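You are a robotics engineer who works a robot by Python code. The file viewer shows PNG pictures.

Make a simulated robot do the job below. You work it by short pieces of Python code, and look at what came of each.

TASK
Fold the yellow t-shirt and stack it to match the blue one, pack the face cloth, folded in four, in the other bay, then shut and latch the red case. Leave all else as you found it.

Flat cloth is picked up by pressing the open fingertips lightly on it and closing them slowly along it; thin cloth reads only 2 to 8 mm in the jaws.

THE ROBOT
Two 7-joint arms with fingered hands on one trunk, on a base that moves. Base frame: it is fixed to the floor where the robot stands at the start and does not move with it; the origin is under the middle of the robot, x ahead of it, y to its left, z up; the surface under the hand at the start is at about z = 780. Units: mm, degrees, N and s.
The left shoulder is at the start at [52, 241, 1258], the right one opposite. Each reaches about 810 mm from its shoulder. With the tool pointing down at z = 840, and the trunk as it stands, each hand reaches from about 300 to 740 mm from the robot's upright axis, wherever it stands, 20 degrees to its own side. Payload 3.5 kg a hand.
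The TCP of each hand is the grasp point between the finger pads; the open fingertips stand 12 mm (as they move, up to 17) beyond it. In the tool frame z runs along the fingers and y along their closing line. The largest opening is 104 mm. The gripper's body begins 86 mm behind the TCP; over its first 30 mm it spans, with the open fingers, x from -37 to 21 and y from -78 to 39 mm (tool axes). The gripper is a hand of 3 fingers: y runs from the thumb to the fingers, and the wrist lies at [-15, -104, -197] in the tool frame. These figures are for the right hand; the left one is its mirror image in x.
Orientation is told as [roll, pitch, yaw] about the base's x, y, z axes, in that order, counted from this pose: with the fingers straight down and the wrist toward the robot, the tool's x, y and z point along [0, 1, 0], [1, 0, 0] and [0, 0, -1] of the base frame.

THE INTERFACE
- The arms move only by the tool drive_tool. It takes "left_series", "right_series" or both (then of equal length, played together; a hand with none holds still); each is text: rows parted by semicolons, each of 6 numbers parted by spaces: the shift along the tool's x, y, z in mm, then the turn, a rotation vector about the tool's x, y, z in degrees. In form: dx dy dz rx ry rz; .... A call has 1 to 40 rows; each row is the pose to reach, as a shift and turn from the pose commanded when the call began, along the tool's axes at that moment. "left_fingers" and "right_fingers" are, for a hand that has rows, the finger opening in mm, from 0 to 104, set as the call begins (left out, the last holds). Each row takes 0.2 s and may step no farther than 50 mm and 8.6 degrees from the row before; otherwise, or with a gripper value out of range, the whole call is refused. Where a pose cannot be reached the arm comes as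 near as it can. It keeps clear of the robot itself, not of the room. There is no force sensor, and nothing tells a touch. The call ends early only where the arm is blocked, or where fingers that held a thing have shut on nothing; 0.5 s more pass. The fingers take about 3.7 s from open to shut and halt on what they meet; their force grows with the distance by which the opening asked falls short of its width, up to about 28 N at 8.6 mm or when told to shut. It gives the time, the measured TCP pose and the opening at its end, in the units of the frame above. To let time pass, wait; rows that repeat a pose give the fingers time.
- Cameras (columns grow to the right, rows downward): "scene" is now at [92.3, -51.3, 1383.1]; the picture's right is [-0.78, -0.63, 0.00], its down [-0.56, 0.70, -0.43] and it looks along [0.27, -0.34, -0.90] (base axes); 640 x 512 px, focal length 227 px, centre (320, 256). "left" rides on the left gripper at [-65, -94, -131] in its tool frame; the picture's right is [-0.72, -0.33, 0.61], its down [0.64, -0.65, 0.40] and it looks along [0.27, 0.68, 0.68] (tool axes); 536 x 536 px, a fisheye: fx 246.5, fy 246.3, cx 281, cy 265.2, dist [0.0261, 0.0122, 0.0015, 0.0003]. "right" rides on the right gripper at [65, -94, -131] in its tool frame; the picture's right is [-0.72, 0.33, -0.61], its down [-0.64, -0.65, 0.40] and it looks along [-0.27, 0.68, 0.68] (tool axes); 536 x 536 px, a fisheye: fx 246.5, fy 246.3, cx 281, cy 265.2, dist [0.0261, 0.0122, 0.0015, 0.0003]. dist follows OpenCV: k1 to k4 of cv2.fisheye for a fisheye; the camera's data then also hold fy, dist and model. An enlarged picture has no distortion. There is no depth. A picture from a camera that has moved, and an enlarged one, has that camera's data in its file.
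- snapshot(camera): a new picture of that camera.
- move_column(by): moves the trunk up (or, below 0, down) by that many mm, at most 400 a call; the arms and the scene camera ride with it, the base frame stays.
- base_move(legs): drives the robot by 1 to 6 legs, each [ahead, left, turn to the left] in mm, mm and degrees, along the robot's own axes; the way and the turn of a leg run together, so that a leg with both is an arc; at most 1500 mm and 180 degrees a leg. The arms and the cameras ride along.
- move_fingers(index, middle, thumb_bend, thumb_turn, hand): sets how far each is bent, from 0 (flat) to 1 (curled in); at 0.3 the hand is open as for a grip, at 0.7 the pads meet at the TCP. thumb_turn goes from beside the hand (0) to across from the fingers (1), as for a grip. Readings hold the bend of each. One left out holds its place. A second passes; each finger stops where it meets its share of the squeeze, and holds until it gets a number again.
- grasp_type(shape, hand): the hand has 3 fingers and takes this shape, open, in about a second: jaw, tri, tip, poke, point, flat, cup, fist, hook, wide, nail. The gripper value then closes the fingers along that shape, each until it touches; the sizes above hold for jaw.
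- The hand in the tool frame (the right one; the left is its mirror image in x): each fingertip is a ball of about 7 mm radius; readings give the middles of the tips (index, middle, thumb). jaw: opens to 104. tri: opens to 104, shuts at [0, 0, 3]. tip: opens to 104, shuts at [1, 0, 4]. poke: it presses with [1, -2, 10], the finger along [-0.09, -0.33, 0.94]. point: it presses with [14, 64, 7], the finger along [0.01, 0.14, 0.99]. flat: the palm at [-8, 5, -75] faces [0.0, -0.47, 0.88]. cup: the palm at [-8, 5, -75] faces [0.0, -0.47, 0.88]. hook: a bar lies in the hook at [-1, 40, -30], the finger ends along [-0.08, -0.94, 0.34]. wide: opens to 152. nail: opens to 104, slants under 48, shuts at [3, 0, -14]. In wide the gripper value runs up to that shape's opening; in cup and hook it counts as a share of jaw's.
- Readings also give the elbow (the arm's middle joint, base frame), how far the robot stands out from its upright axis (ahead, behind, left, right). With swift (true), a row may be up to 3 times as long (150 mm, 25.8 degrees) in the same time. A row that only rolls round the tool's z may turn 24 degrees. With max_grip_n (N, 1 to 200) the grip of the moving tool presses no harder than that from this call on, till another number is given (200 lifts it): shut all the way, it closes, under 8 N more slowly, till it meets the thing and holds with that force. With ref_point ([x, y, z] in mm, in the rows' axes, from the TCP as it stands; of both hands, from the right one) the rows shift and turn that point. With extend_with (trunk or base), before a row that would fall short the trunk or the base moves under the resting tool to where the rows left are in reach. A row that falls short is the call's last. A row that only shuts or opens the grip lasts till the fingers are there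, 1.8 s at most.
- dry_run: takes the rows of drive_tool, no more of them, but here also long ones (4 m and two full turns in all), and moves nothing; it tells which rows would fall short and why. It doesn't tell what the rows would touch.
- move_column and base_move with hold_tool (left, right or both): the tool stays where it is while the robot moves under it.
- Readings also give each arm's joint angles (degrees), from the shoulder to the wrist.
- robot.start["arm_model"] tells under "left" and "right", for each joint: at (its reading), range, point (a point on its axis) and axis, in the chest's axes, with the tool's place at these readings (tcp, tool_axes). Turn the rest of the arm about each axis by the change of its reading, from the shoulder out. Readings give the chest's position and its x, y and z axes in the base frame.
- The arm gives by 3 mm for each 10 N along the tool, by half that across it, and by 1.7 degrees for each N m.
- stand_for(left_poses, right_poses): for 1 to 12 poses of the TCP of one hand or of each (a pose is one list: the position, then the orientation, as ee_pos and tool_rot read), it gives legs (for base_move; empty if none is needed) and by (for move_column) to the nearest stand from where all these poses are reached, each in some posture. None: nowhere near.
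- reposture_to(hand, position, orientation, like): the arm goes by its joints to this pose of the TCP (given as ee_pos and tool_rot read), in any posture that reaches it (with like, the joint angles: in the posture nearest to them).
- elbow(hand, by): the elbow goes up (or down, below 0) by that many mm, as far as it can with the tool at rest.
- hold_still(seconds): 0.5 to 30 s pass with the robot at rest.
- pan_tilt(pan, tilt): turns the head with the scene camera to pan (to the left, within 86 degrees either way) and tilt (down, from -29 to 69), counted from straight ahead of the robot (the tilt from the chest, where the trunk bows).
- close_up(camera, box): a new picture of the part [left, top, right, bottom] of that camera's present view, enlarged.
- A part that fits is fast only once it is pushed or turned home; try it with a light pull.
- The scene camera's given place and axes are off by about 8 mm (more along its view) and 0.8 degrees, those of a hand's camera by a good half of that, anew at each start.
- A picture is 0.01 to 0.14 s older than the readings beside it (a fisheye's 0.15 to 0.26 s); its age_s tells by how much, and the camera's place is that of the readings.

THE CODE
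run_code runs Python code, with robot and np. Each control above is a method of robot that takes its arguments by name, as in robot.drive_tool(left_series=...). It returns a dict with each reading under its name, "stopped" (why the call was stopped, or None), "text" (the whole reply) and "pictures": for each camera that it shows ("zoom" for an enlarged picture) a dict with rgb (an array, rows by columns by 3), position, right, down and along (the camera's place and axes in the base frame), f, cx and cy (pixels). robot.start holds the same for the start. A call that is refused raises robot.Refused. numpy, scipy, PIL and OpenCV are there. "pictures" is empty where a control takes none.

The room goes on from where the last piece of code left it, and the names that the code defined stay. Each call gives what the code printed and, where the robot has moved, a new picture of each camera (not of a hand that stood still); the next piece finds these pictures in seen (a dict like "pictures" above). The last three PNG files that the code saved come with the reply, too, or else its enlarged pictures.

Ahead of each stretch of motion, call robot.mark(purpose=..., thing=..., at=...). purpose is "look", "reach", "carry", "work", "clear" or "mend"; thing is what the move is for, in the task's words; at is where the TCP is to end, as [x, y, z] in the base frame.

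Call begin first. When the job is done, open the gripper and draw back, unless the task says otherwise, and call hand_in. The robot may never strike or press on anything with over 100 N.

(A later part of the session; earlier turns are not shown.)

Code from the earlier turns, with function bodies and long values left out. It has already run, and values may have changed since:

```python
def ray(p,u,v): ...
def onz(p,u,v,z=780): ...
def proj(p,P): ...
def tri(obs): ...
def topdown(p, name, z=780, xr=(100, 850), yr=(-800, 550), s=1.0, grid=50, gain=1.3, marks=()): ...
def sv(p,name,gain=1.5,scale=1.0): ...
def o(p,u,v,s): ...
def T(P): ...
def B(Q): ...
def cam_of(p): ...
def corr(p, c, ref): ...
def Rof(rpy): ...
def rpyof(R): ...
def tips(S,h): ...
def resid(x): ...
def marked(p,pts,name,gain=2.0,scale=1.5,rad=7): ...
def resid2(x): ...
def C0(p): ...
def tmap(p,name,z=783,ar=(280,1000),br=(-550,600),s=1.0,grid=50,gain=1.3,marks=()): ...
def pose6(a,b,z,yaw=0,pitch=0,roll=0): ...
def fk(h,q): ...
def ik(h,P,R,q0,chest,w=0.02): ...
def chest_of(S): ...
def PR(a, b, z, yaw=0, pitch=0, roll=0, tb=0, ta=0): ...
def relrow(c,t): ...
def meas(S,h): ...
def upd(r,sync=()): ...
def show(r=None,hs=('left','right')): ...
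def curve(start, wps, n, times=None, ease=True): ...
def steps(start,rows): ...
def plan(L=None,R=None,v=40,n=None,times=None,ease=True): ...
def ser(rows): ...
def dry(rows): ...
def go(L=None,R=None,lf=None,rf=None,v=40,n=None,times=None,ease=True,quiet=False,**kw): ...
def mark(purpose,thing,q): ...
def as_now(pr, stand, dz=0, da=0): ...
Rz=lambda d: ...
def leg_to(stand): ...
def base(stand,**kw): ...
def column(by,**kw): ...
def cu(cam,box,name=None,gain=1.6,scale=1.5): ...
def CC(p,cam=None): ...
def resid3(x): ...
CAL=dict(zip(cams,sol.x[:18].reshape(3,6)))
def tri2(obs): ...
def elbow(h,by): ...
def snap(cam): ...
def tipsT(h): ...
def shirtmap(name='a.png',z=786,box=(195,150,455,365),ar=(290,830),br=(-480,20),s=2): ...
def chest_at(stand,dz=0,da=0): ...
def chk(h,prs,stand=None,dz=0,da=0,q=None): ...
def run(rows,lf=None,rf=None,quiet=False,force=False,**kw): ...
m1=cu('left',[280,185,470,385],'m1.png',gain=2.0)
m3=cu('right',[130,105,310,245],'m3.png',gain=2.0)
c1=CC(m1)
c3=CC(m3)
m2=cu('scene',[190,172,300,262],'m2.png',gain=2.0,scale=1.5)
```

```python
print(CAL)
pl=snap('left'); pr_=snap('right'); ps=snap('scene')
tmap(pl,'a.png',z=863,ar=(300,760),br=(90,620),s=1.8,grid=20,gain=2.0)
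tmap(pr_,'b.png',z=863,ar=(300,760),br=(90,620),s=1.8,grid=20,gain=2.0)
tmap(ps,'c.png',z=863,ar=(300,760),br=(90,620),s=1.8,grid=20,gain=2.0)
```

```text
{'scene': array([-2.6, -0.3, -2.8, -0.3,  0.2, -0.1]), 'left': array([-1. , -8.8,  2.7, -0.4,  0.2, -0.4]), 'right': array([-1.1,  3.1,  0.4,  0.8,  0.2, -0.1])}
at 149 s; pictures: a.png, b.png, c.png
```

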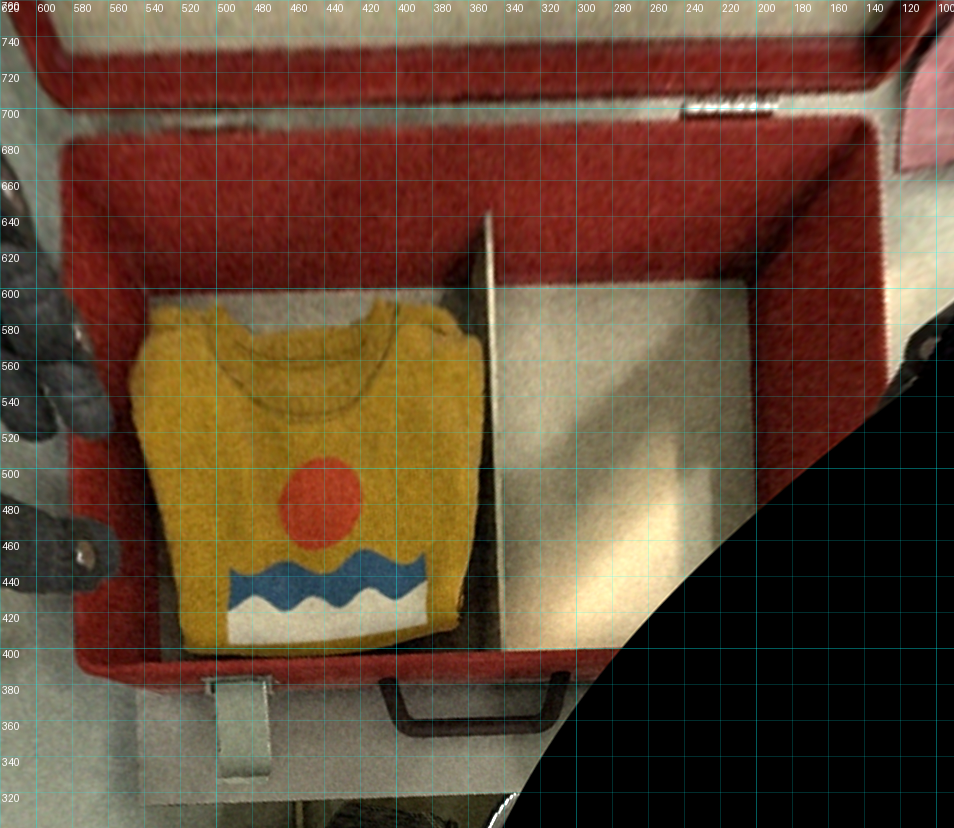

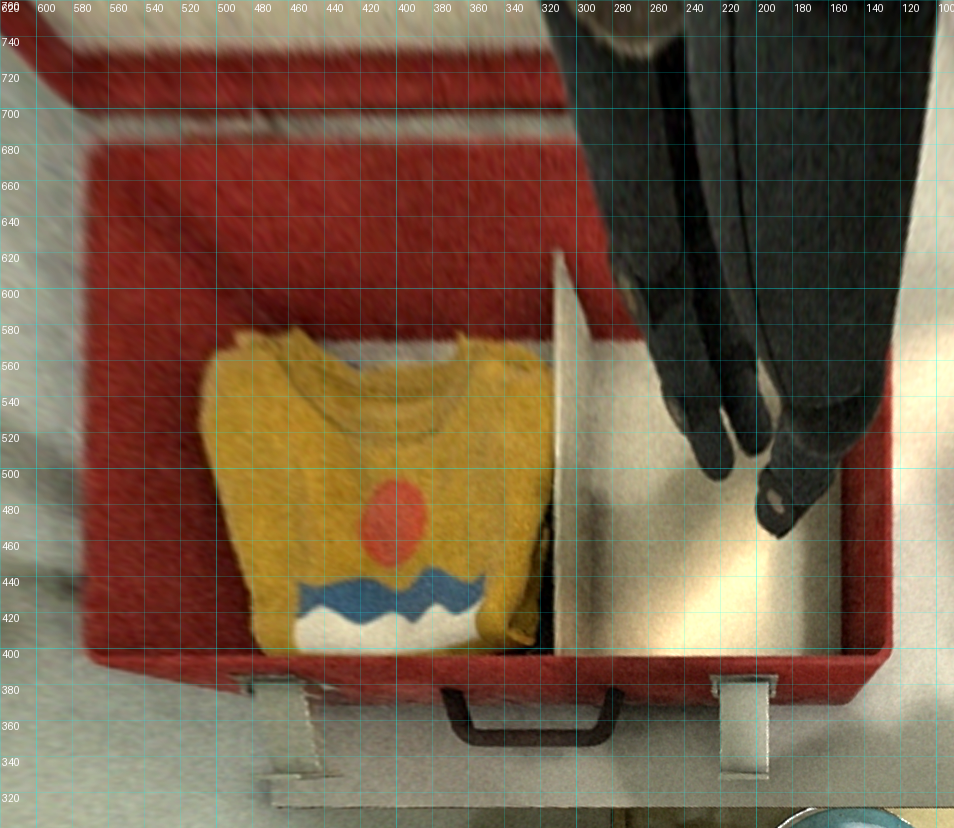

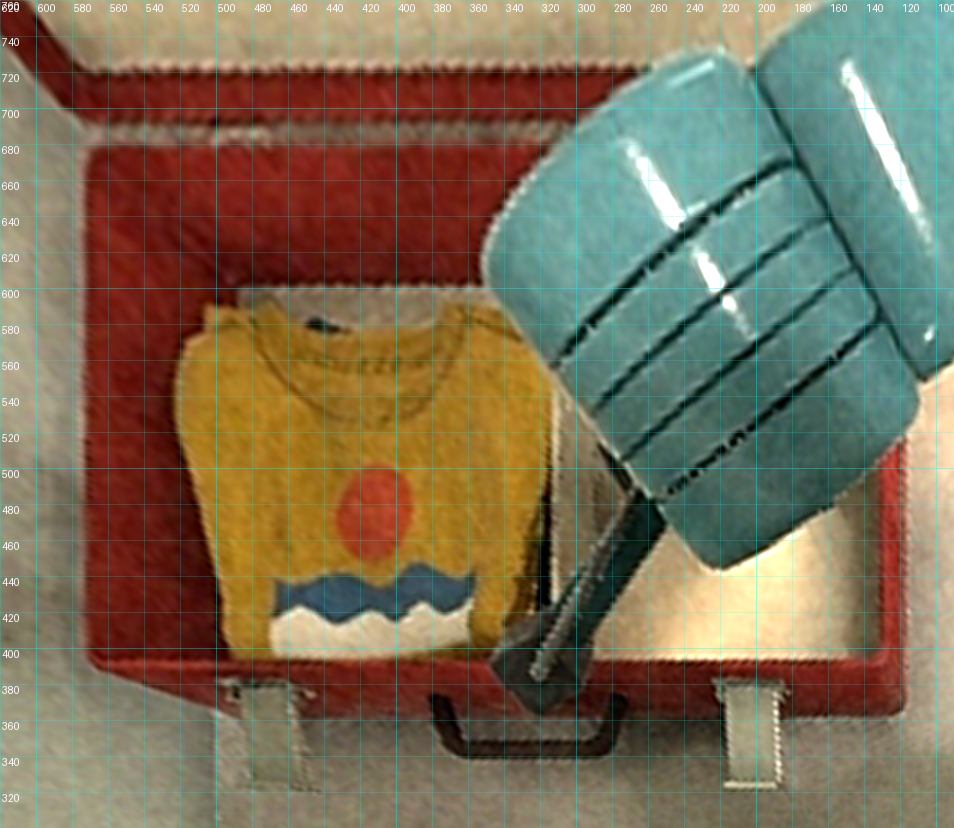

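```python
for dz,da in ((-60,22),(-90,40)):
    print('dz',dz)
    for yaw in (0,10,20,30):
        for tb,ta in ((0,0),(10,0),(10,-10)):
            print(yaw,tb,ta,end='')
            chk('right',[PR(590,356,826,yaw,tb=tb,ta=ta)],stand=(82.2,2,25.7),dz=dz,da=da)
    for yaw in (-10,0,10):
        print(yaw,end=''); chk('left',[PR(595,531,828,yaw)],stand=(82.2,2,25.7),dz=dz,da=da)
print([ (j['range']) for j in robot.start['arm_model']['right']['joints']] if 'joints' in robot.start['arm_model']['right'] else robot.start['arm_model']['right'])
```

```text
dz -60
0 0 0   right err 6.1 q [85, -20, -90, 43, 41, -83, 93] elbow [ 452.4   56.1 1058.4] wrist [ 485.1  331.8 1023.3] cam [496. 421. 957.]
0 10 0   right err 0.0 q [82, -13, -86, 56, 34, -82, 101] elbow [ 477.    28.  1040.3] wrist [ 485.6  306.9 1017.6] cam [496.  397.3 966.3]
0 10 -10   right err 0.0 q [81, -13, -91, 59, 26, -85, 107] elbow [ 472.5   30.2 1034.7] wrist [453.9 306.9 996.6] cam [473.1 397.3 947.8]
10 0 0   right err 0.0 q [84, -17, -87, 47, 38, -80, 85] elbow [ 462.5   45.9 1052.3] wrist [ 489.8  323.  1023.2] cam [486.1 403.7 957. ]
10 10 0   right err 0.0 q [81, -8, -87, 62, 33, -78, 95] elbow [ 491.7   10.3 1036.8] wrist [ 489.8  289.3 1014.5] cam [486.1 380.2 963.3]
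10 10 -10   right err 0.0 q [81, -9, -92, 66, 25, -81, 101] elbow [ 487.6   13.7 1033.6] wrist [458.6 289.3 994.2] cam [463.9 380.2 943.2]
20 0 0   right err 0.0 q [84, -12, -88, 54, 39, -76, 78] elbow [ 480.4   27.9 1049.5] wrist [ 497.   306.1 1023.2] cam [479.4 384.9 957. ]
20 10 0   right err 0.0 q [81, -4, -87, 67, 33, -72, 88] elbow [ 503.9   -6.2 1035. ] wrist [ 497.   272.6 1011.6] cam [479.4 361.7 960. ]
20 10 -10   right err 0.0 q [82, -5, -93, 70, 24, -75, 94] elbow [ 500.4   -2.1 1033.9] wrist [466.2 272.6 992.6] cam [457.8 361.7 938.8]
30 0 0   right err 0.0 q [84, -8, -87, 59, 41, -71, 70] elbow [ 494.    12.2 1047.8] wrist [ 507.1  290.7 1023.2] cam [476.1 365.3 957. ]
30 10 0   right err 0.0 q [81, -1, -88, 70, 34, -66, 80] elbow [ 513.8  -21.2 1034.3] wrist [ 507.1  257.5 1008.9] cam [476.1 342.4 956.6]
30 10 -10   right err 0.0 q [82, -2, -94, 74, 24, -69, 87] elbow [ 511.3  -16.8 1035.3] wrist [476.6 257.5 991.7] cam [455.1 342.4 934.9]
-10   left err 0.0 q [65, 24, -30, 56, 56, -70, -29] elbow [236.1 464.3 986.2] wrist [ 494.7  564.  1025.2] cam [491.1 483.3 959. ]
0   left err 0.0 q [62, 26, -31, 62, 50, -68, -13] elbow [226.4 466.5 977.7] wrist [ 490.5  546.1 1025.2] cam [501. 466. 959.]
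10   left err 0.0 q [61, 26, -33, 67, 42, -68, 1] elbow [221.8 466.  971.7] wrist [ 489.5  527.8 1025.3] cam [513.7 450.7 959. ]
dz -90
0 0 0   right err 0.0 q [86, -19, -86, 49, 39, -91, 93] elbow [ 474.    61.5 1036. ] wrist [ 485.6  340.9 1023.2] cam [496. 421. 957.]
0 10 0   right err 0.0 q [84, -10, -84, 65, 35, -89, 103] elbow [ 504.3   27.6 1019.8] wrist [ 485.6  306.9 1017.6] cam [496.  397.3 966.3]
0 10 -10   right err 0.0 q [83, -11, -89, 68, 27, -92, 108] elbow [ 499.4   31.4 1015.5] wrist [453.9 306.9 996.6] cam [473.1 397.3 947.8]
10 0 0   right err 0.0 q [86, -14, -86, 57, 39, -87, 87] elbow [ 493.3   43.3 1032.7] wrist [ 489.8  323.  1023.2] cam [486.1 403.7 957. ]
10 10 0   right err 0.0 q [83, -6, -85, 70, 35, -84, 96] elbow [ 517.4   10.7 1017.2] wrist [ 489.8  289.3 1014.5] cam [486.1 380.2 963.3]
10 10 -10   right err 0.0 q [83, -7, -91, 74, 26, -87, 102] elbow [ 513.    15.5 1015.2] wrist [458.6 289.3 994.2] cam [463.9 380.2 943.2]
20 0 0   right err 0.0 q [86, -10, -86, 63, 40, -83, 81] elbow [ 508.5   26.5 1030.8] wrist [ 497.   306.1 1023.2] cam [479.4 384.9 957. ]
20 10 0   right err 0.0 q [83, -2, -86, 75, 35, -78, 89] elbow [ 528.7   -5.4 1015.9] wrist [ 497.   272.6 1011.6] cam [479.4 361.7 960. ]
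20 10 -10   right err 0.0 q [84, -4, -91, 78, 26, -81, 95] elbow [ 525.   -0. 1016.] wrist [466.2 272.6 992.6] cam [457.8 361.7 938.8]
30 0 0   right err 0.0 q [86, -6, -86, 67, 42, -77, 72] elbow [ 520.6   11.2 1029.5] wrist [ 507.1  290.7 1023.2] cam [476.1 365.3 957. ]
30 10 0   right err 0.0 q [83, 1, -86, 78, 35, -72, 81] elbow [ 538.   -20.6 1015.4] wrist [ 507.1  257.5 1008.9] cam [476.1 342.4 956.6]
30 10 -10   right err 0.0 q [84, 0, -92, 81, 26, -75, 87] elbow [ 535.3  -15.  1017.7] wrist [476.6 257.5 991.7] cam [455.1 342.4 934.9]
-10   left err 0.0 q [63, 28, -29, 66, 56, -75, -23] elbow [235.9 484.1 954.8] wrist [ 494.7  564.  1025.2] cam [491.1 483.3 959. ]
0   left err 0.0 q [61, 29, -31, 72, 50, -74, -9] elbow [228.3 485.4 948.4] wrist [ 490.5  546.1 1025.2] cam [501. 466. 959.]
10   left err 0.0 q [60, 29, -32, 76, 43, -74, 5] elbow [225.3 484.2 943.5] wrist [ 489.5  527.8 1025.3] cam [513.7 450.7 959. ]
{'at': [-48.43, 38.24, 32.87, 143.8, 38.6, -59.85, 16.51], 'range': [[-66.0, 170.0], [-23.0, 147.0], [-147.0, 147.0], [2.0, 144.0], [-164.0, 164.0], [-115.0, 115.0], [-172.0, 172.0]], 'point': [[20.0, -173.5, 0.0], [20.0, -240.5, 0.0], [-33.2, -296.5, -47.2], [-134.0, -439.5, -168.8], [-40.4, -437.8, -170.9], [139.8, -390.9, -136.7], [176.5, -390.8, -177.5]], 'axis': [[0.0, -1.0, 0.0], [-0.6635, 0.0, 0.7482], [-0.5876, -0.619, -0.5211], [0.0289, -0.6597, 0.751], [0.9518, 0.2477, 0.181], [0.2131, -0.9582, 0.1907], [0.6689, 0.0009, -0.7434]], 'slides': [False, False, False, False, False, False, False], 'tcp': [260.9, -375.7, -324.1], 'tool_axes': [[-0.002, 1.0, -0.0007], [0.9962, 0.0021, 0.0868], [0.0868, -0.0005, -0.9962]]}
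at 149 s; pictures: none, as the robot has not moved
```

```python
L=[PR(575,528,950,0,tb=4)]; R=[PR(505,285,960,22,tb=5),PR(570,356,950,10,tb=10)]
chk('left',L); chk('right',R)
rows=plan(L,R,v=40); print(len(rows['left'])); dry(rows)
```

```text
left err 0.0 q [68, 27, -33, 67, 48, -75, -10] elbow [ 211.5  467.7 1061.4] wrist [ 470.5  529.3 1147.8] cam [ 481.   454.  1076.1]
   right err 0.0 q [87, 3, -83, 95, 40, -94, 92] elbow [ 511.2  -46.  1123.5] wrist [ 413.8  214.9 1151.8] cam [ 393.5  298.5 1092.7]
   right err 0.0 q [87, -10, -82, 63, 37, -83, 91] elbow [ 474.1    9.6 1128.5] wrist [ 469.8  289.3 1138.5] cam [ 466.1  380.2 1087.3]
7
every row is in reach
left fingertips at the last pose, as now bent (base frame): [[721.0, 331.0, 945.0], [726.0, 348.0, 947.0], [679.0, 350.0, 947.0]]
right fingertips at the last pose, as now bent (base frame): [[662.0, 185.0, 947.0], [660.0, 169.0, 945.0], [632.0, 182.0, 946.0]]
at 149 s; pictures: scene
```

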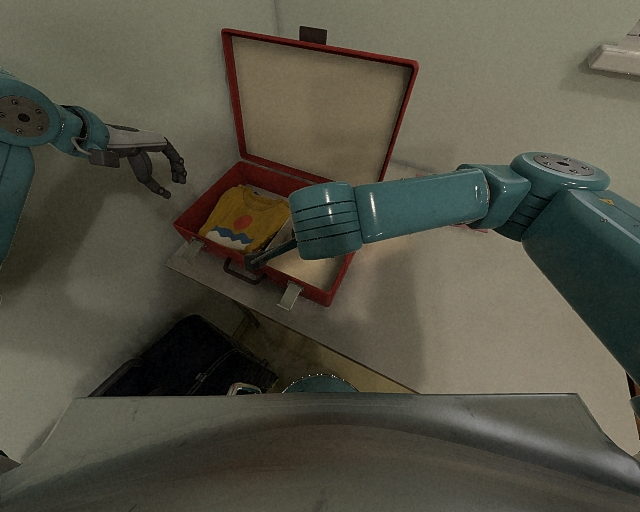

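```python
mark('mend','yellow t-shirt',(595,530,828))
L=[PR(585,527,950,0,tb=6)]; R=[PR(505,285,960,22,tb=5),PR(582,352,948,10,tb=10)]
go(L,R,lf=32,rf=32,v=40)
r=column(-72)
```

```text
left tcp [585.  526.7 950.2] err [-0.  -0.3  0.2] rpyT [ 6.1  0.2 -0.1] w 31.2 elbow [ 220.1  464.6 1066. ] q [69, 26, -35, 66, 46, -74, -10]
right tcp [581.5 352.3 947.8] err [-0.5  0.3 -0.2] rpyT [ 9.7 -1.6 10.1] w 30.8 elbow [ 479.2    5.3 1134. ] q [89, -9, -84, 62, 40, -80, 91]
t 150.8 base [82.2  2. ] 25.7 chest [ 127.1   22.5 1183.5] travel [-278.0, 476.0]
left tcp [584.4 526.8 879.9] err [0. 0. 0.] rpyT [ 6.2  0.  -0. ] w 31.2 elbow [227.9 470.1 966. ] q [67, 26, -26, 76, 41, -80, -9]
right tcp [580.3 352.3 877.6] err [0. 0. 0.] rpyT [ 9.8 -1.7 10.2] w 30.9 elbow [452.7  24.6 969. ] q [70, -15, -52, 70, 4, -95, 71]
t 152.2 base [82.1  2. ] 25.7 chest [ 149.    33.  1111.9] travel [-206.0, 548.0]
chest axes [[0.9645, 0.1544, -0.2144], [-0.158, 0.9874, 0.0001], [0.2117, 0.0338, 0.9767]]
at 152 s; pictures: scene, right, left
```

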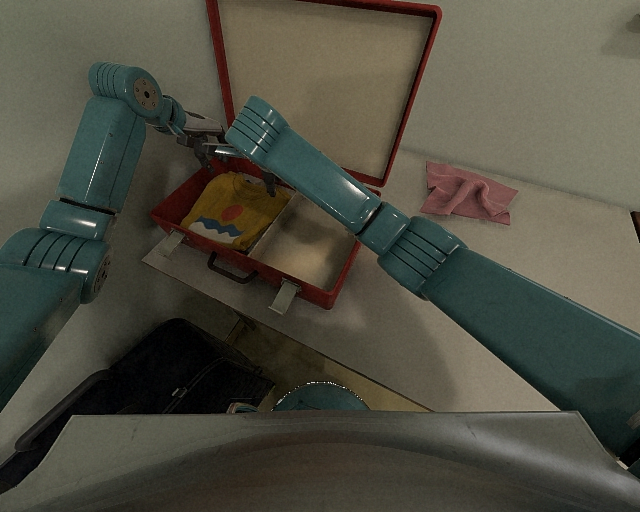

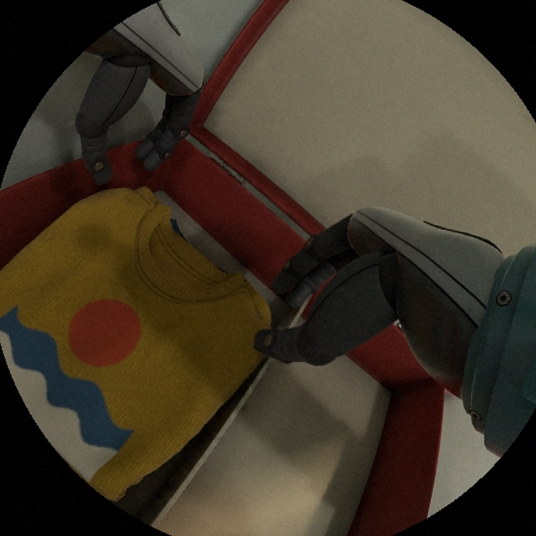

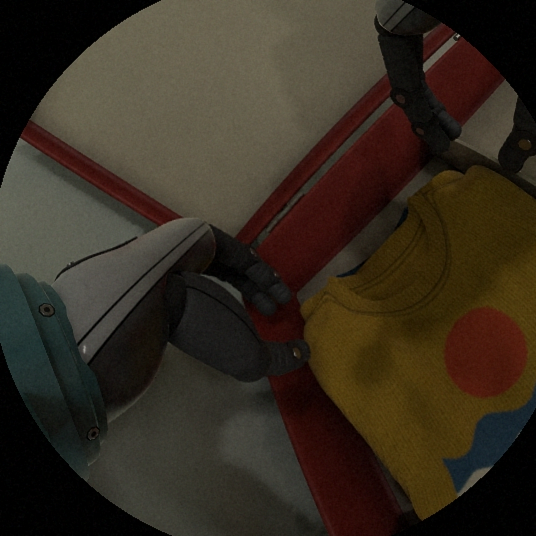

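```python
n1=cu('left',[285,140,525,380],'n1.png',gain=2.2,scale=1.8)
n3=cu('right',[80,160,320,400],'n3.png',gain=2.2,scale=1.8)
n2=cu('scene',[190,150,300,238],'n2.png',gain=2.2,scale=1.5)
print(tipsT('left'),tipsT('right'))
```

```text
[[607.5 521.8 875. ]
 [607.6 538.2 877.4]
 [560.9 526.8 877.4]] [[601.6 363.4 875.4]
 [605.3 346.7 872.4]
 [556.7 348.2 873.5]]
at 152 s; pictures: n1.png, n3.png, n2.png
```

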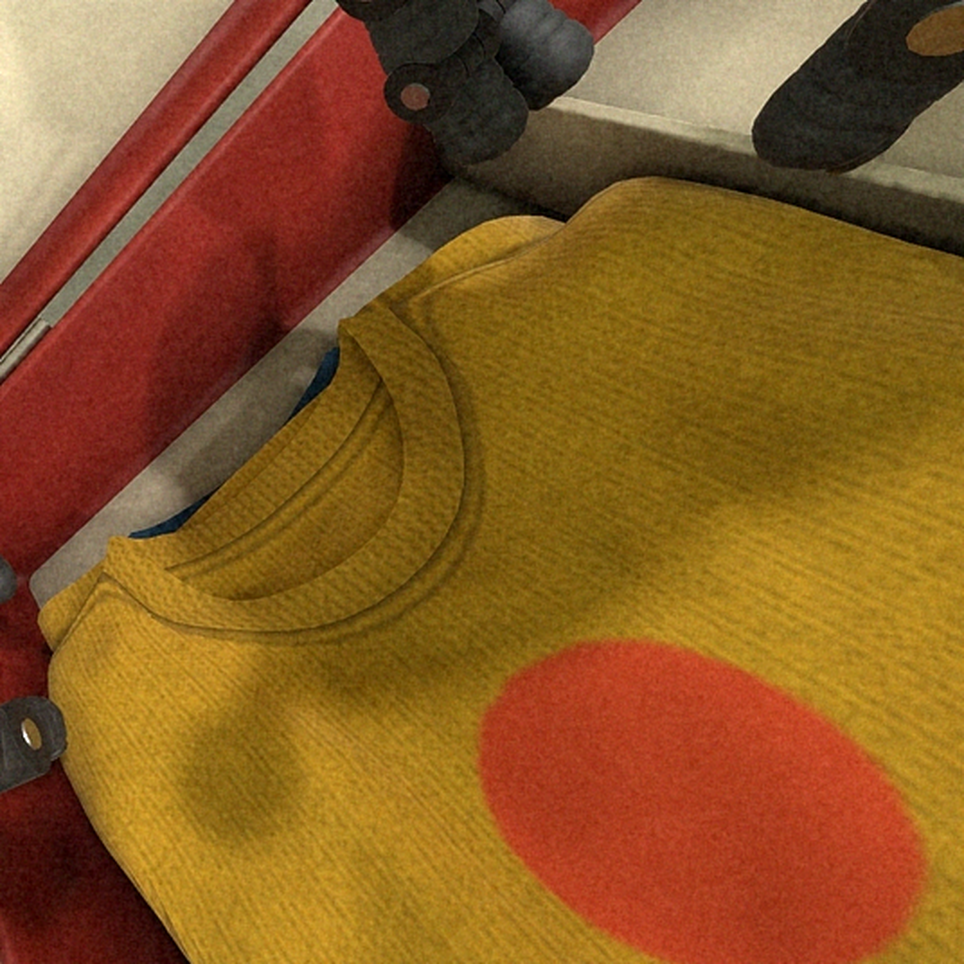

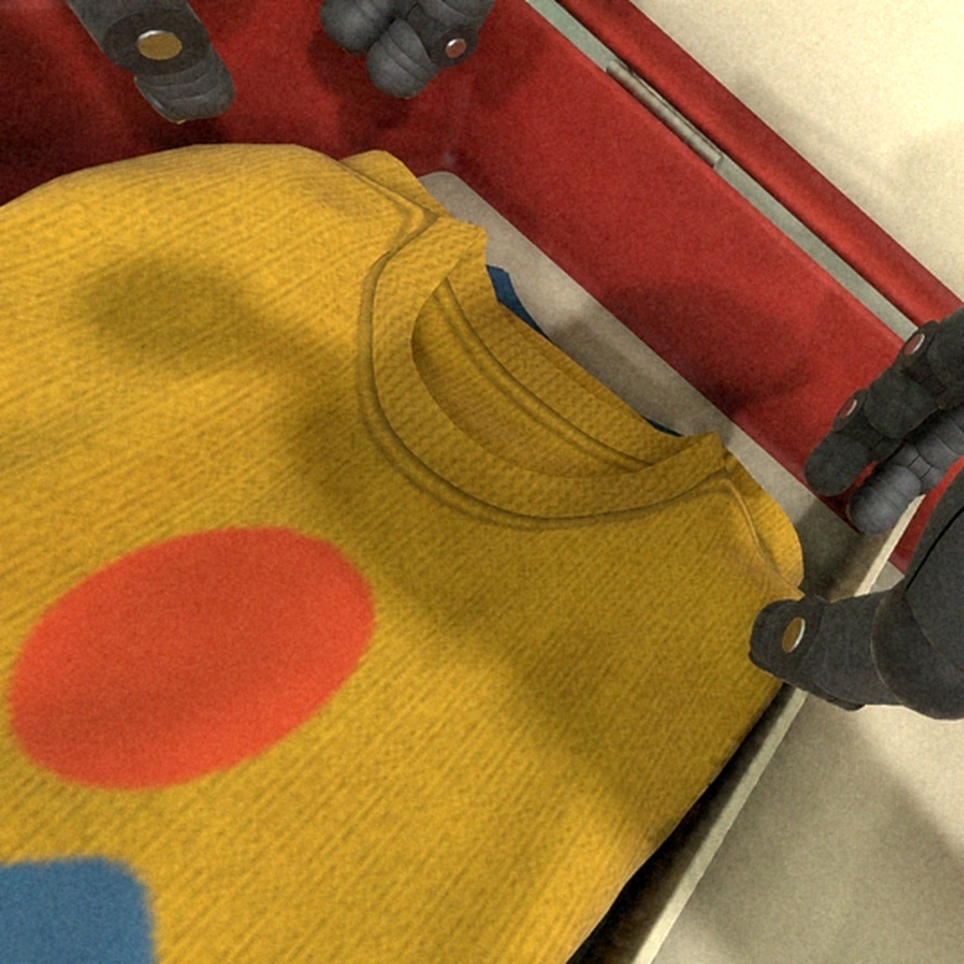

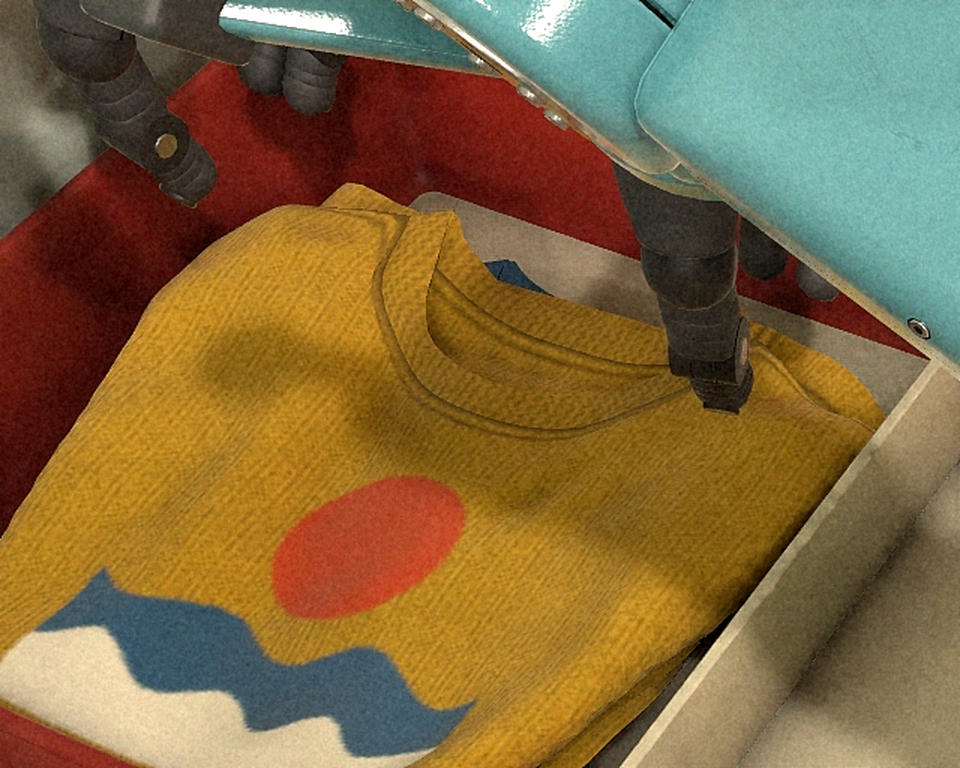

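```python
for nm,p,s,h in (('n1',n1,1.8,'right'),('n3',n3,1.8,'left'),('n2',n2,1.5,'left'),('n2',n2,1.5,'right')):
    print(nm,h,(proj(CC(p),B(tipsT(h)))*s).round(),(proj(p,B(tipsT(h)))*s).round().tolist())
F=dict(ltip=((113,535),(484,228),(452,210)),rtip=((340,319),(718,432),None),lseam=((106,574),(437,215),(410,217)),rseam=((409,303),(727,474),(758,345)),hem_l=((38,615),(385,151),(352,183)),collarX=((384,382),(651,465),None),collarXl=((166,570),(447,277),(438,268)))
for nm,(p1,p3,p2) in F.items():
    print(nm,tri2([o(n1,*p1,1.8),o(n3,*p3,1.8)]), tri2([o(n1,*p1,1.8),o(n3,*p3,1.8),o(n2,*p2,1.5)]) if p2 else '')
print(T(CC(n1)['position']),T(CC(n3)['position']))
for z in (822,):
    a_=tmap(CC(n1),None,z=z,ar=(540,660),br=(320,580),s=4,grid=20,gain=2.2); b_=tmap(CC(n3),None,z=z,ar=(540,660),br=(320,580),s=4,grid=20,gain=2.2)
tmap(CC(n1),'a.png',z=822,ar=(540,660),br=(320,580),s=4,grid=20,gain=2.2);tmap(CC(n3),'b.png',z=822,ar=(540,660),br=(320,580),s=4,grid=20,gain=2.2);tmap(CC(n2),'c.png',z=822,ar=(540,660),br=(320,580),s=4,grid=20,gain=2.2)
```

```text
n1 right [[508. 121.]
 [570.  56.]
 [873. 110.]] [[492.0, 89.0], [552.0, 25.0], [842.0, 63.0]]
n3 left [[391.  59.]
 [344.   9.]
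 [178.  68.]] [[386.0, 61.0], [340.0, 10.0], [174.0, 74.0]]
n2 left [[316.  82.]
 [268.  60.]
 [195. 163.]] [[312.0, 93.0], [265.0, 71.0], [191.0, 174.0]]
n2 right [[767. 251.]
 [828. 270.]
 [729. 377.]] [[763.0, 260.0], [824.0, 278.0], [725.0, 386.0]]
ltip (array([625.7, 497.3, 827.2]), array([0.7, 0.7])) (array([621. , 495.7, 831.4]), array([2. , 1.2, 2.6]))
rtip (array([636. , 396.2, 816.6]), array([0.7, 0.7])) 
lseam (array([615.3, 507. , 828.2]), array([0.1, 0.1])) (array([612.4, 506. , 830.7]), array([1.1, 1.2, 2.1]))
rseam (array([620.9, 383.6, 820.7]), array([0.1, 0.1])) (array([618. , 384.3, 823. ]), array([1.3, 1.2, 2.3]))
hem_l (array([628.7, 544.1, 818. ]), array([0.2, 0.2])) (array([625.3, 542.1, 821.5]), array([1. , 1. , 1.7]))
collarX (array([609.2, 403.8, 814.1]), array([0.9, 0.9])) 
collarXl (array([605.5, 490.6, 820.7]), array([0.1, 0.1])) (array([601.8, 489.3, 824.8]), array([1.2, 1.4, 2.3]))
[ 498.1  444.3 1004.5] [ 474.5  375.5 1012.4]
at 152 s; pictures: a.png, b.png, c.png
```

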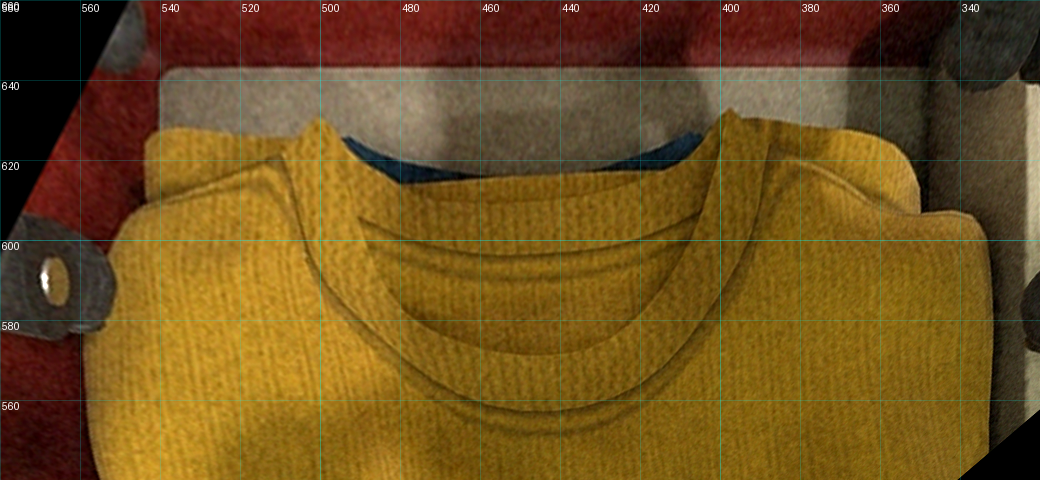

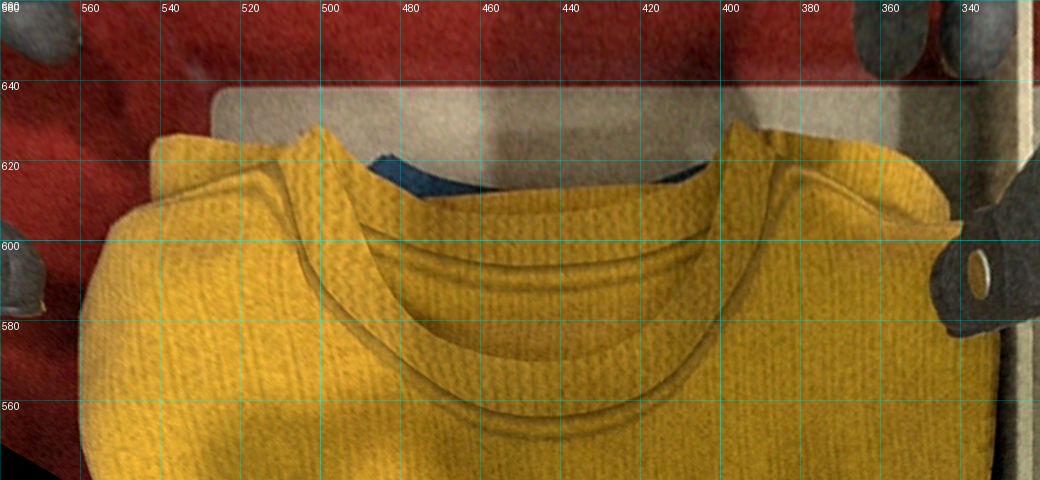

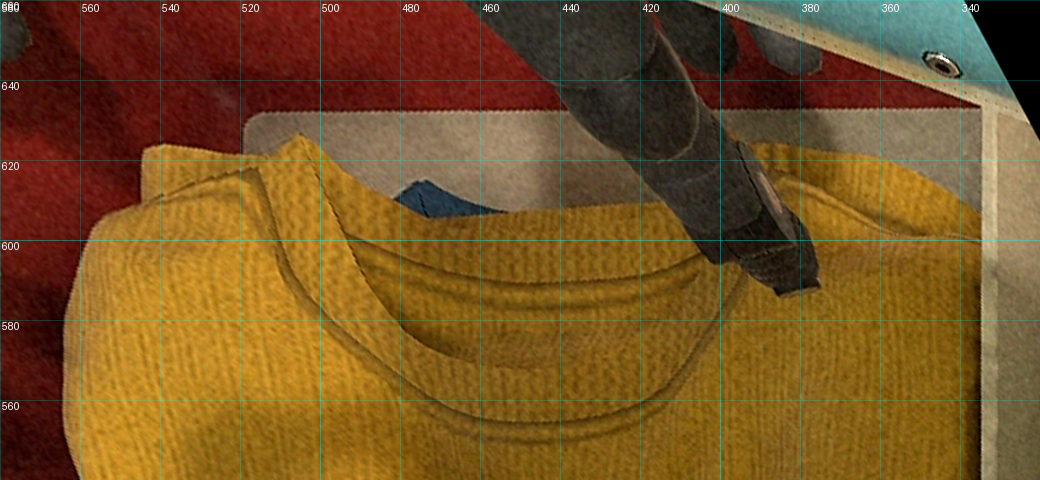

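```python
kl=dict(yaw=3,tb=6,ta=-4); kr=dict(yaw=8,tb=10,ta=-4)
go([PR(591,532,829,**kl)],[PR(585,356,821,**kr)],n=4)
print(tipsT('left'),tipsT('right'))
q1=cu('left',[200,200,400,400],'q1.png',gain=2.4,scale=1.4); q3=cu('right',[170,200,370,400],'q3.png',gain=2.4,scale=1.4)
```

```text
left tcp [591.1 532.  828.3] err [ 0.1  0.  -0.7] rpyT [ 5.8 -4.2  3. ] w 31.3 elbow [212.  460.2 939. ] q [60, 25, -25, 75, 38, -69, -8]
right tcp [585.3 356.2 824.7] err [0.3 0.2 3.7] rpyT [ 9.7 -5.4  7.9] w 31.5 elbow [460.6  15.4 969. ] q [71, -12, -66, 65, 8, -87, 84]
t 153.5 base [82.2  2. ] 25.7 chest [ 148.3   32.5 1113.3] travel [-206.0, 548.0]
[[614.8 528.2 825.2]
 [613.8 544.6 827.4]
 [567.9 530.8 824.1]] [[607.1 366.4 824. ]
 [610.3 349.6 821.1]
 [561.9 352.2 819.2]]
at 154 s; pictures: scene, right, left, q1.png, q3.png
```

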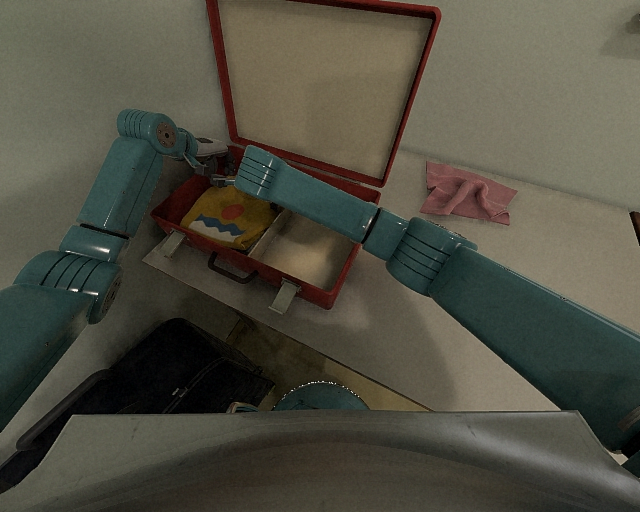

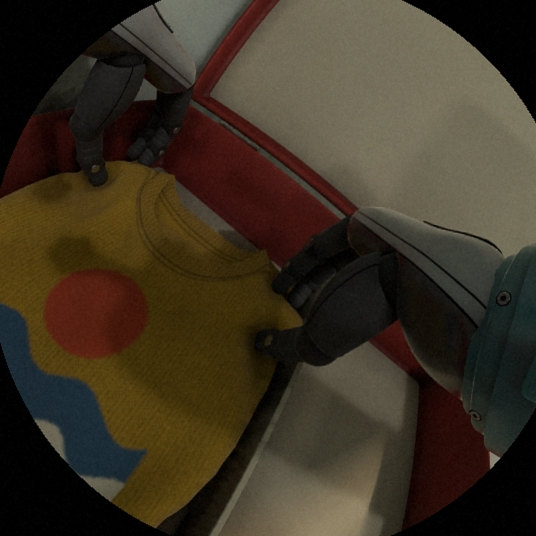

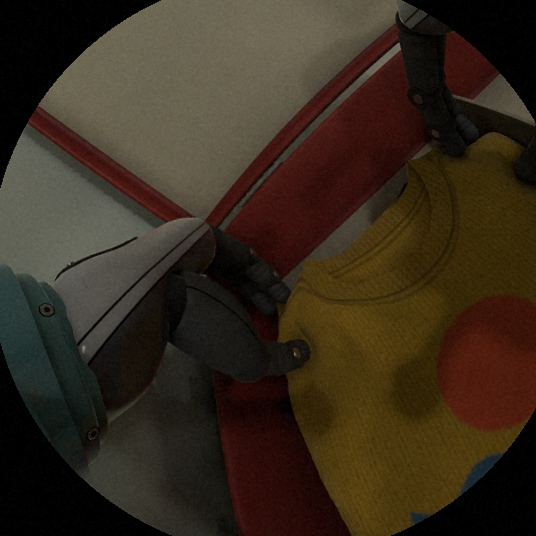

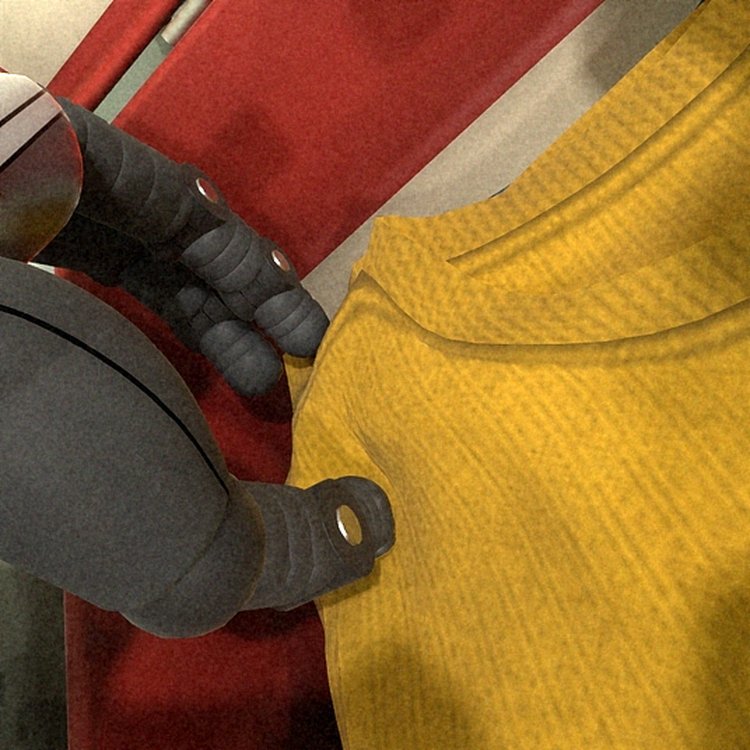

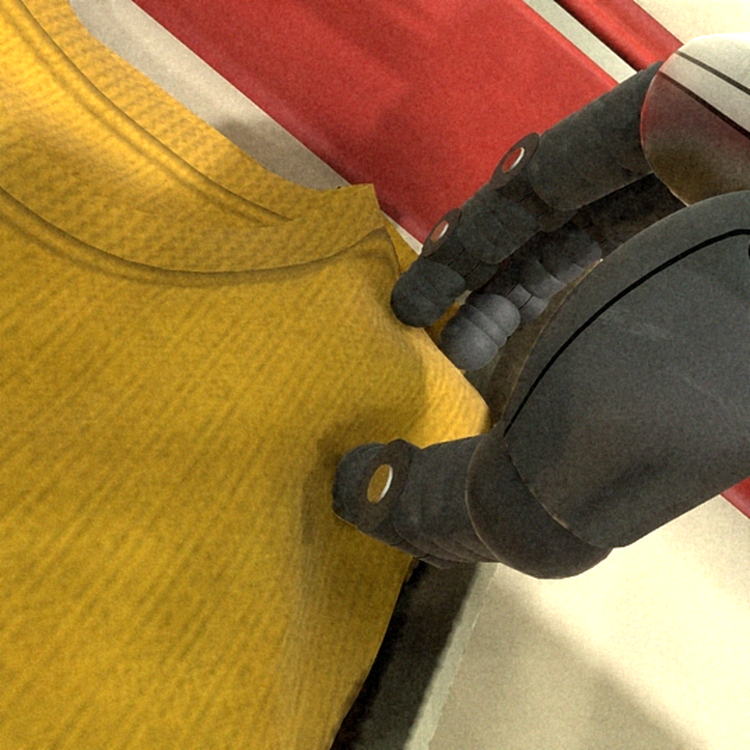

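```python
go([PR(592,532,828,**kl)],[PR(584,356,820,**kr)],lf=0,rf=0,n=7,ease=False)
go([PR(585,530,872,**kl)],[PR(580,356,866,**kr)],n=4)
```

```text
left tcp [592.  531.6 827.4] err [-0.  -0.4 -0.6] rpyT [ 5.8 -4.2  3. ] w 0.0 elbow [213.  460.5 939. ] q [60, 25, -25, 74, 38, -69, -8]
right tcp [585.7 356.1 823.3] err [1.7 0.1 3.3] rpyT [ 9.7 -5.5  7.8] w 0.0 elbow [479.2  12.6 994. ] q [78, -10, -77, 65, 18, -85, 92]
t 157.2 base [82.2  2. ] 25.7 chest [ 148.5   32.6 1112.7] travel [-206.0, 548.0]
left tcp [585.  530.4 869.9] err [ 0.   0.4 -2.1] rpyT [ 5.8 -4.1  3. ] w 0.0 elbow [214.6 469.3 951. ] q [62, 27, -24, 80, 39, -76, -6]
right tcp [580.4 356.2 864.1] err [ 0.4  0.2 -1.9] rpyT [ 9.5 -5.5  7.8] w 0.0 elbow [ 498.5   14.2 1043. ] q [89, -8, -85, 69, 32, -87, 98]
t 158.4 base [82.2  2. ] 25.7 chest [ 149.7   33.5 1111.8] travel [-206.0, 548.0]
at 158 s; pictures: scene, right, left
```

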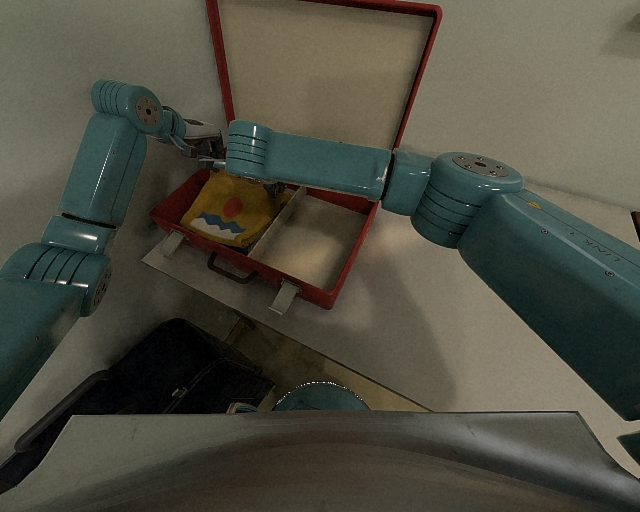

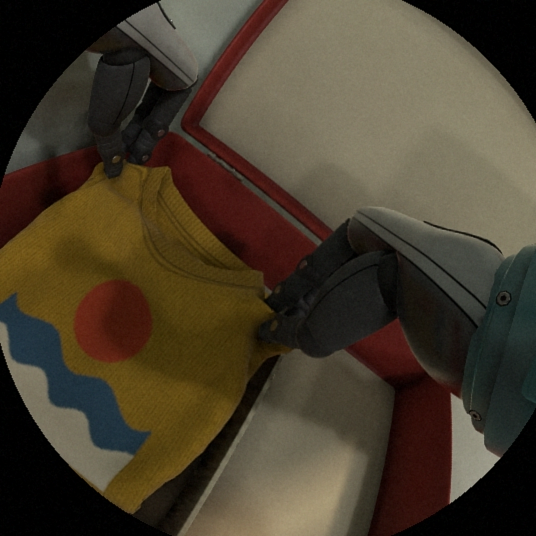

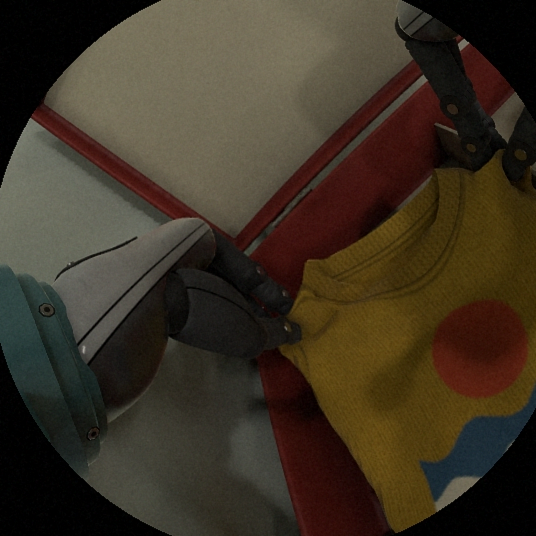

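```python
q1=cu('left',[230,120,530,420],'q1.png',gain=2.4,scale=1.7); q3=cu('right',[60,130,360,430],'q3.png',gain=2.4,scale=1.7); q2=cu('scene',[170,140,310,252],'q2.png',gain=2.2,scale=1.5)
```

```text
at 158 s; pictures: q1.png, q3.png, q2.png
```

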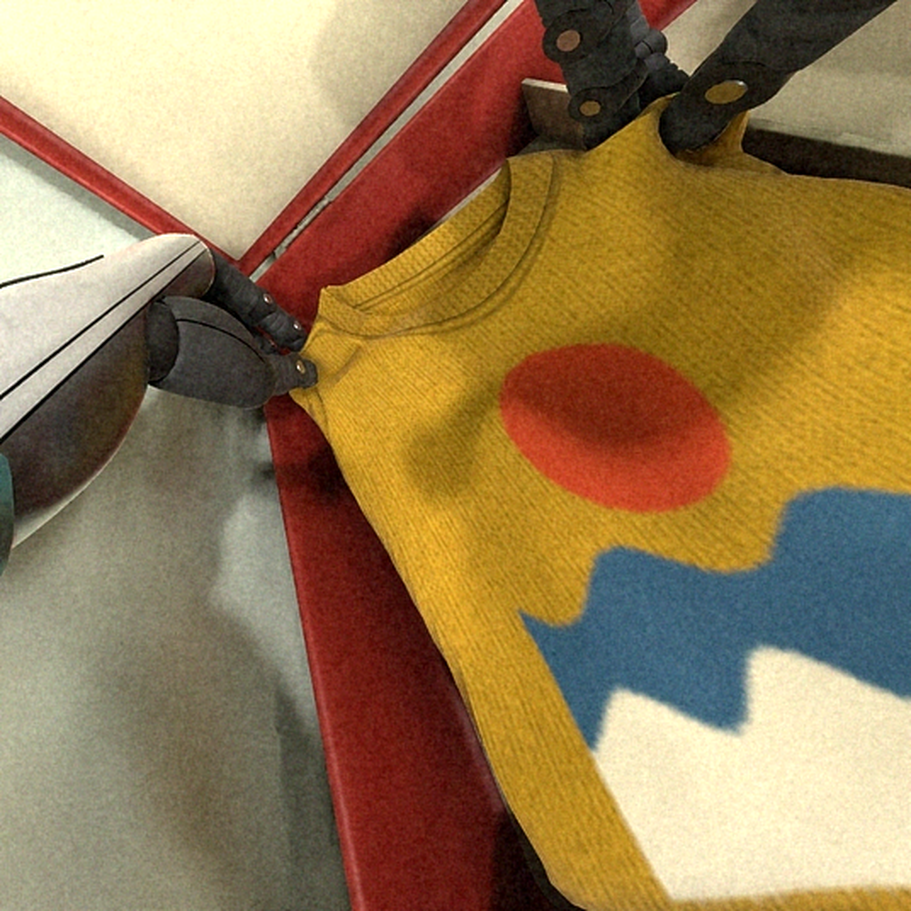

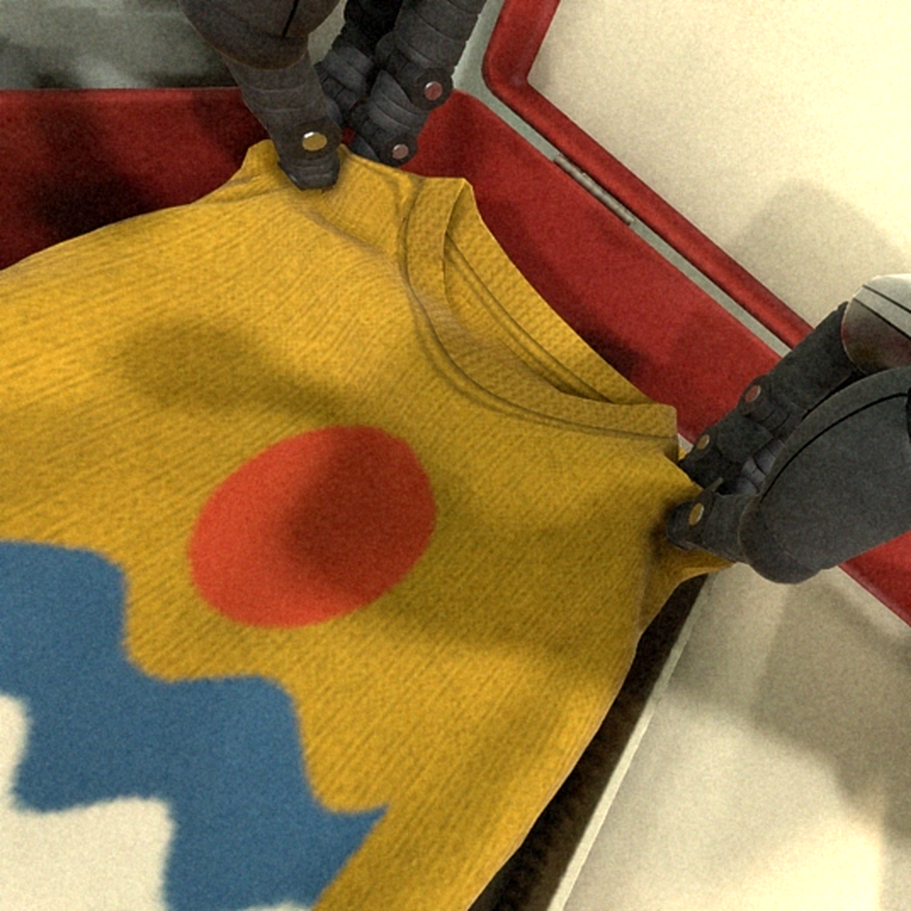

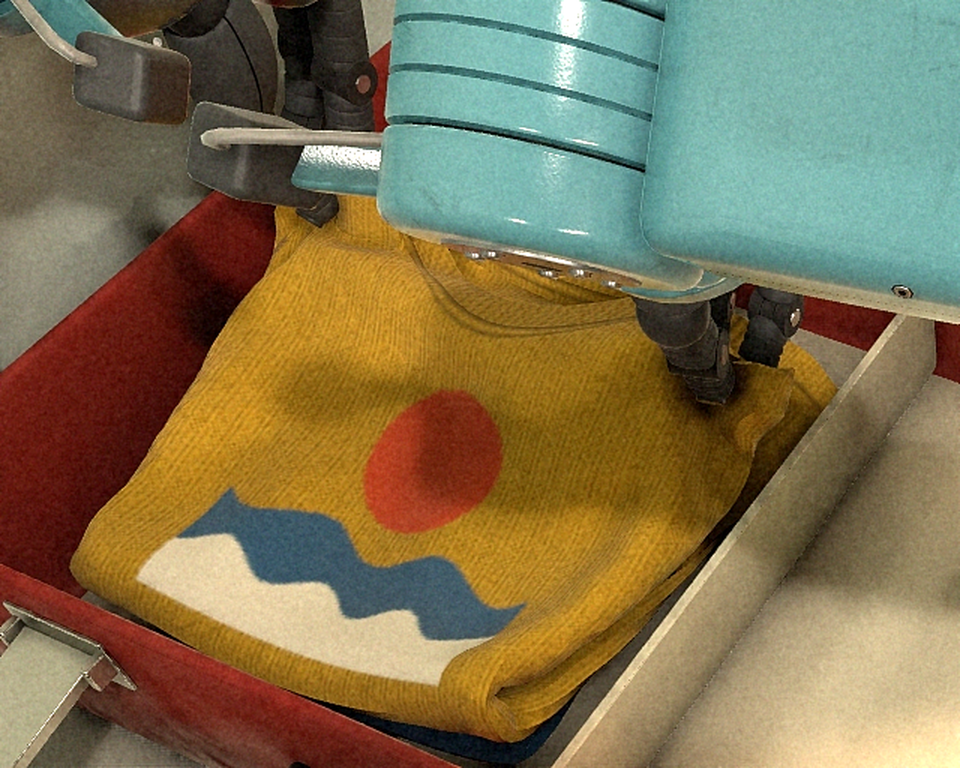

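```python
mark('mend','yellow t-shirt',(535,530,1310))
L=[PR(565,528,980,3,tb=6,ta=-12),PR(540,522,1150,3,tb=6,ta=-30)]
R=[PR(562,354,976,8,tb=10,ta=-12),PR(540,348,1150,8,tb=8,ta=-30)]
chk('left',L); chk('right',R)
chk('left',[PR(540,522,1310,3,tb=6,ta=-30)],stand=(82.2,2,25.7),dz=160,da=-50); chk('right',[PR(540,348,1310,8,tb=8,ta=-30)],stand=(82.2,2,25.7),dz=160,da=-50)
rows=plan(L,R,v=32); print(len(rows['left'])); dry(rows)
```

```text
left err 0.0 q [66, 31, -19, 92, 43, -84, -2] elbow [206.3 490.2 973.8] wrist [ 421.3  517.  1151.1] cam [ 450.9  444.9 1081.5]
   left err 0.0 q [77, 33, -10, 101, 48, -88, 3] elbow [ 214.8  507.5 1023.5] wrist [ 350.5  511.  1268.3] cam [ 400.2  438.9 1211.3]
   right err 0.0 q [100, -10, -81, 77, 34, -100, 97] elbow [ 499.4   24.4 1099.5] wrist [ 423.7  290.8 1139.9] cam [ 433.4  381.8 1089.7]
   right err 0.0 q [120, -16, -77, 73, 34, -110, 88] elbow [ 463.    40.9 1199.5] wrist [ 356.7  291.4 1265. ] cam [ 383.1  380.6 1217.5]
   left err 0.0 q [82, 29, -14, 87, 46, -81, -3] elbow [ 191.3  476.8 1200.5] wrist [ 350.5  511.  1428.3] cam [ 400.2  438.9 1371.3]
   right err 0.0 q [120, -18, -78, 61, 32, -100, 83] elbow [ 411.9   25.7 1356.2] wrist [ 356.7  291.4 1425. ] cam [ 383.1  380.6 1377.5]
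12
every row is in reach
left fingertips at the last pose, as now bent (base frame): [[672.0, 341.0, 1146.0], [670.0, 361.0, 1147.0], [662.0, 350.0, 1141.0]]
right fingertips at the last pose, as now bent (base frame): [[619.0, 186.0, 1146.0], [617.0, 168.0, 1144.0], [605.0, 181.0, 1137.0]]
at 158 s; pictures: scene
```

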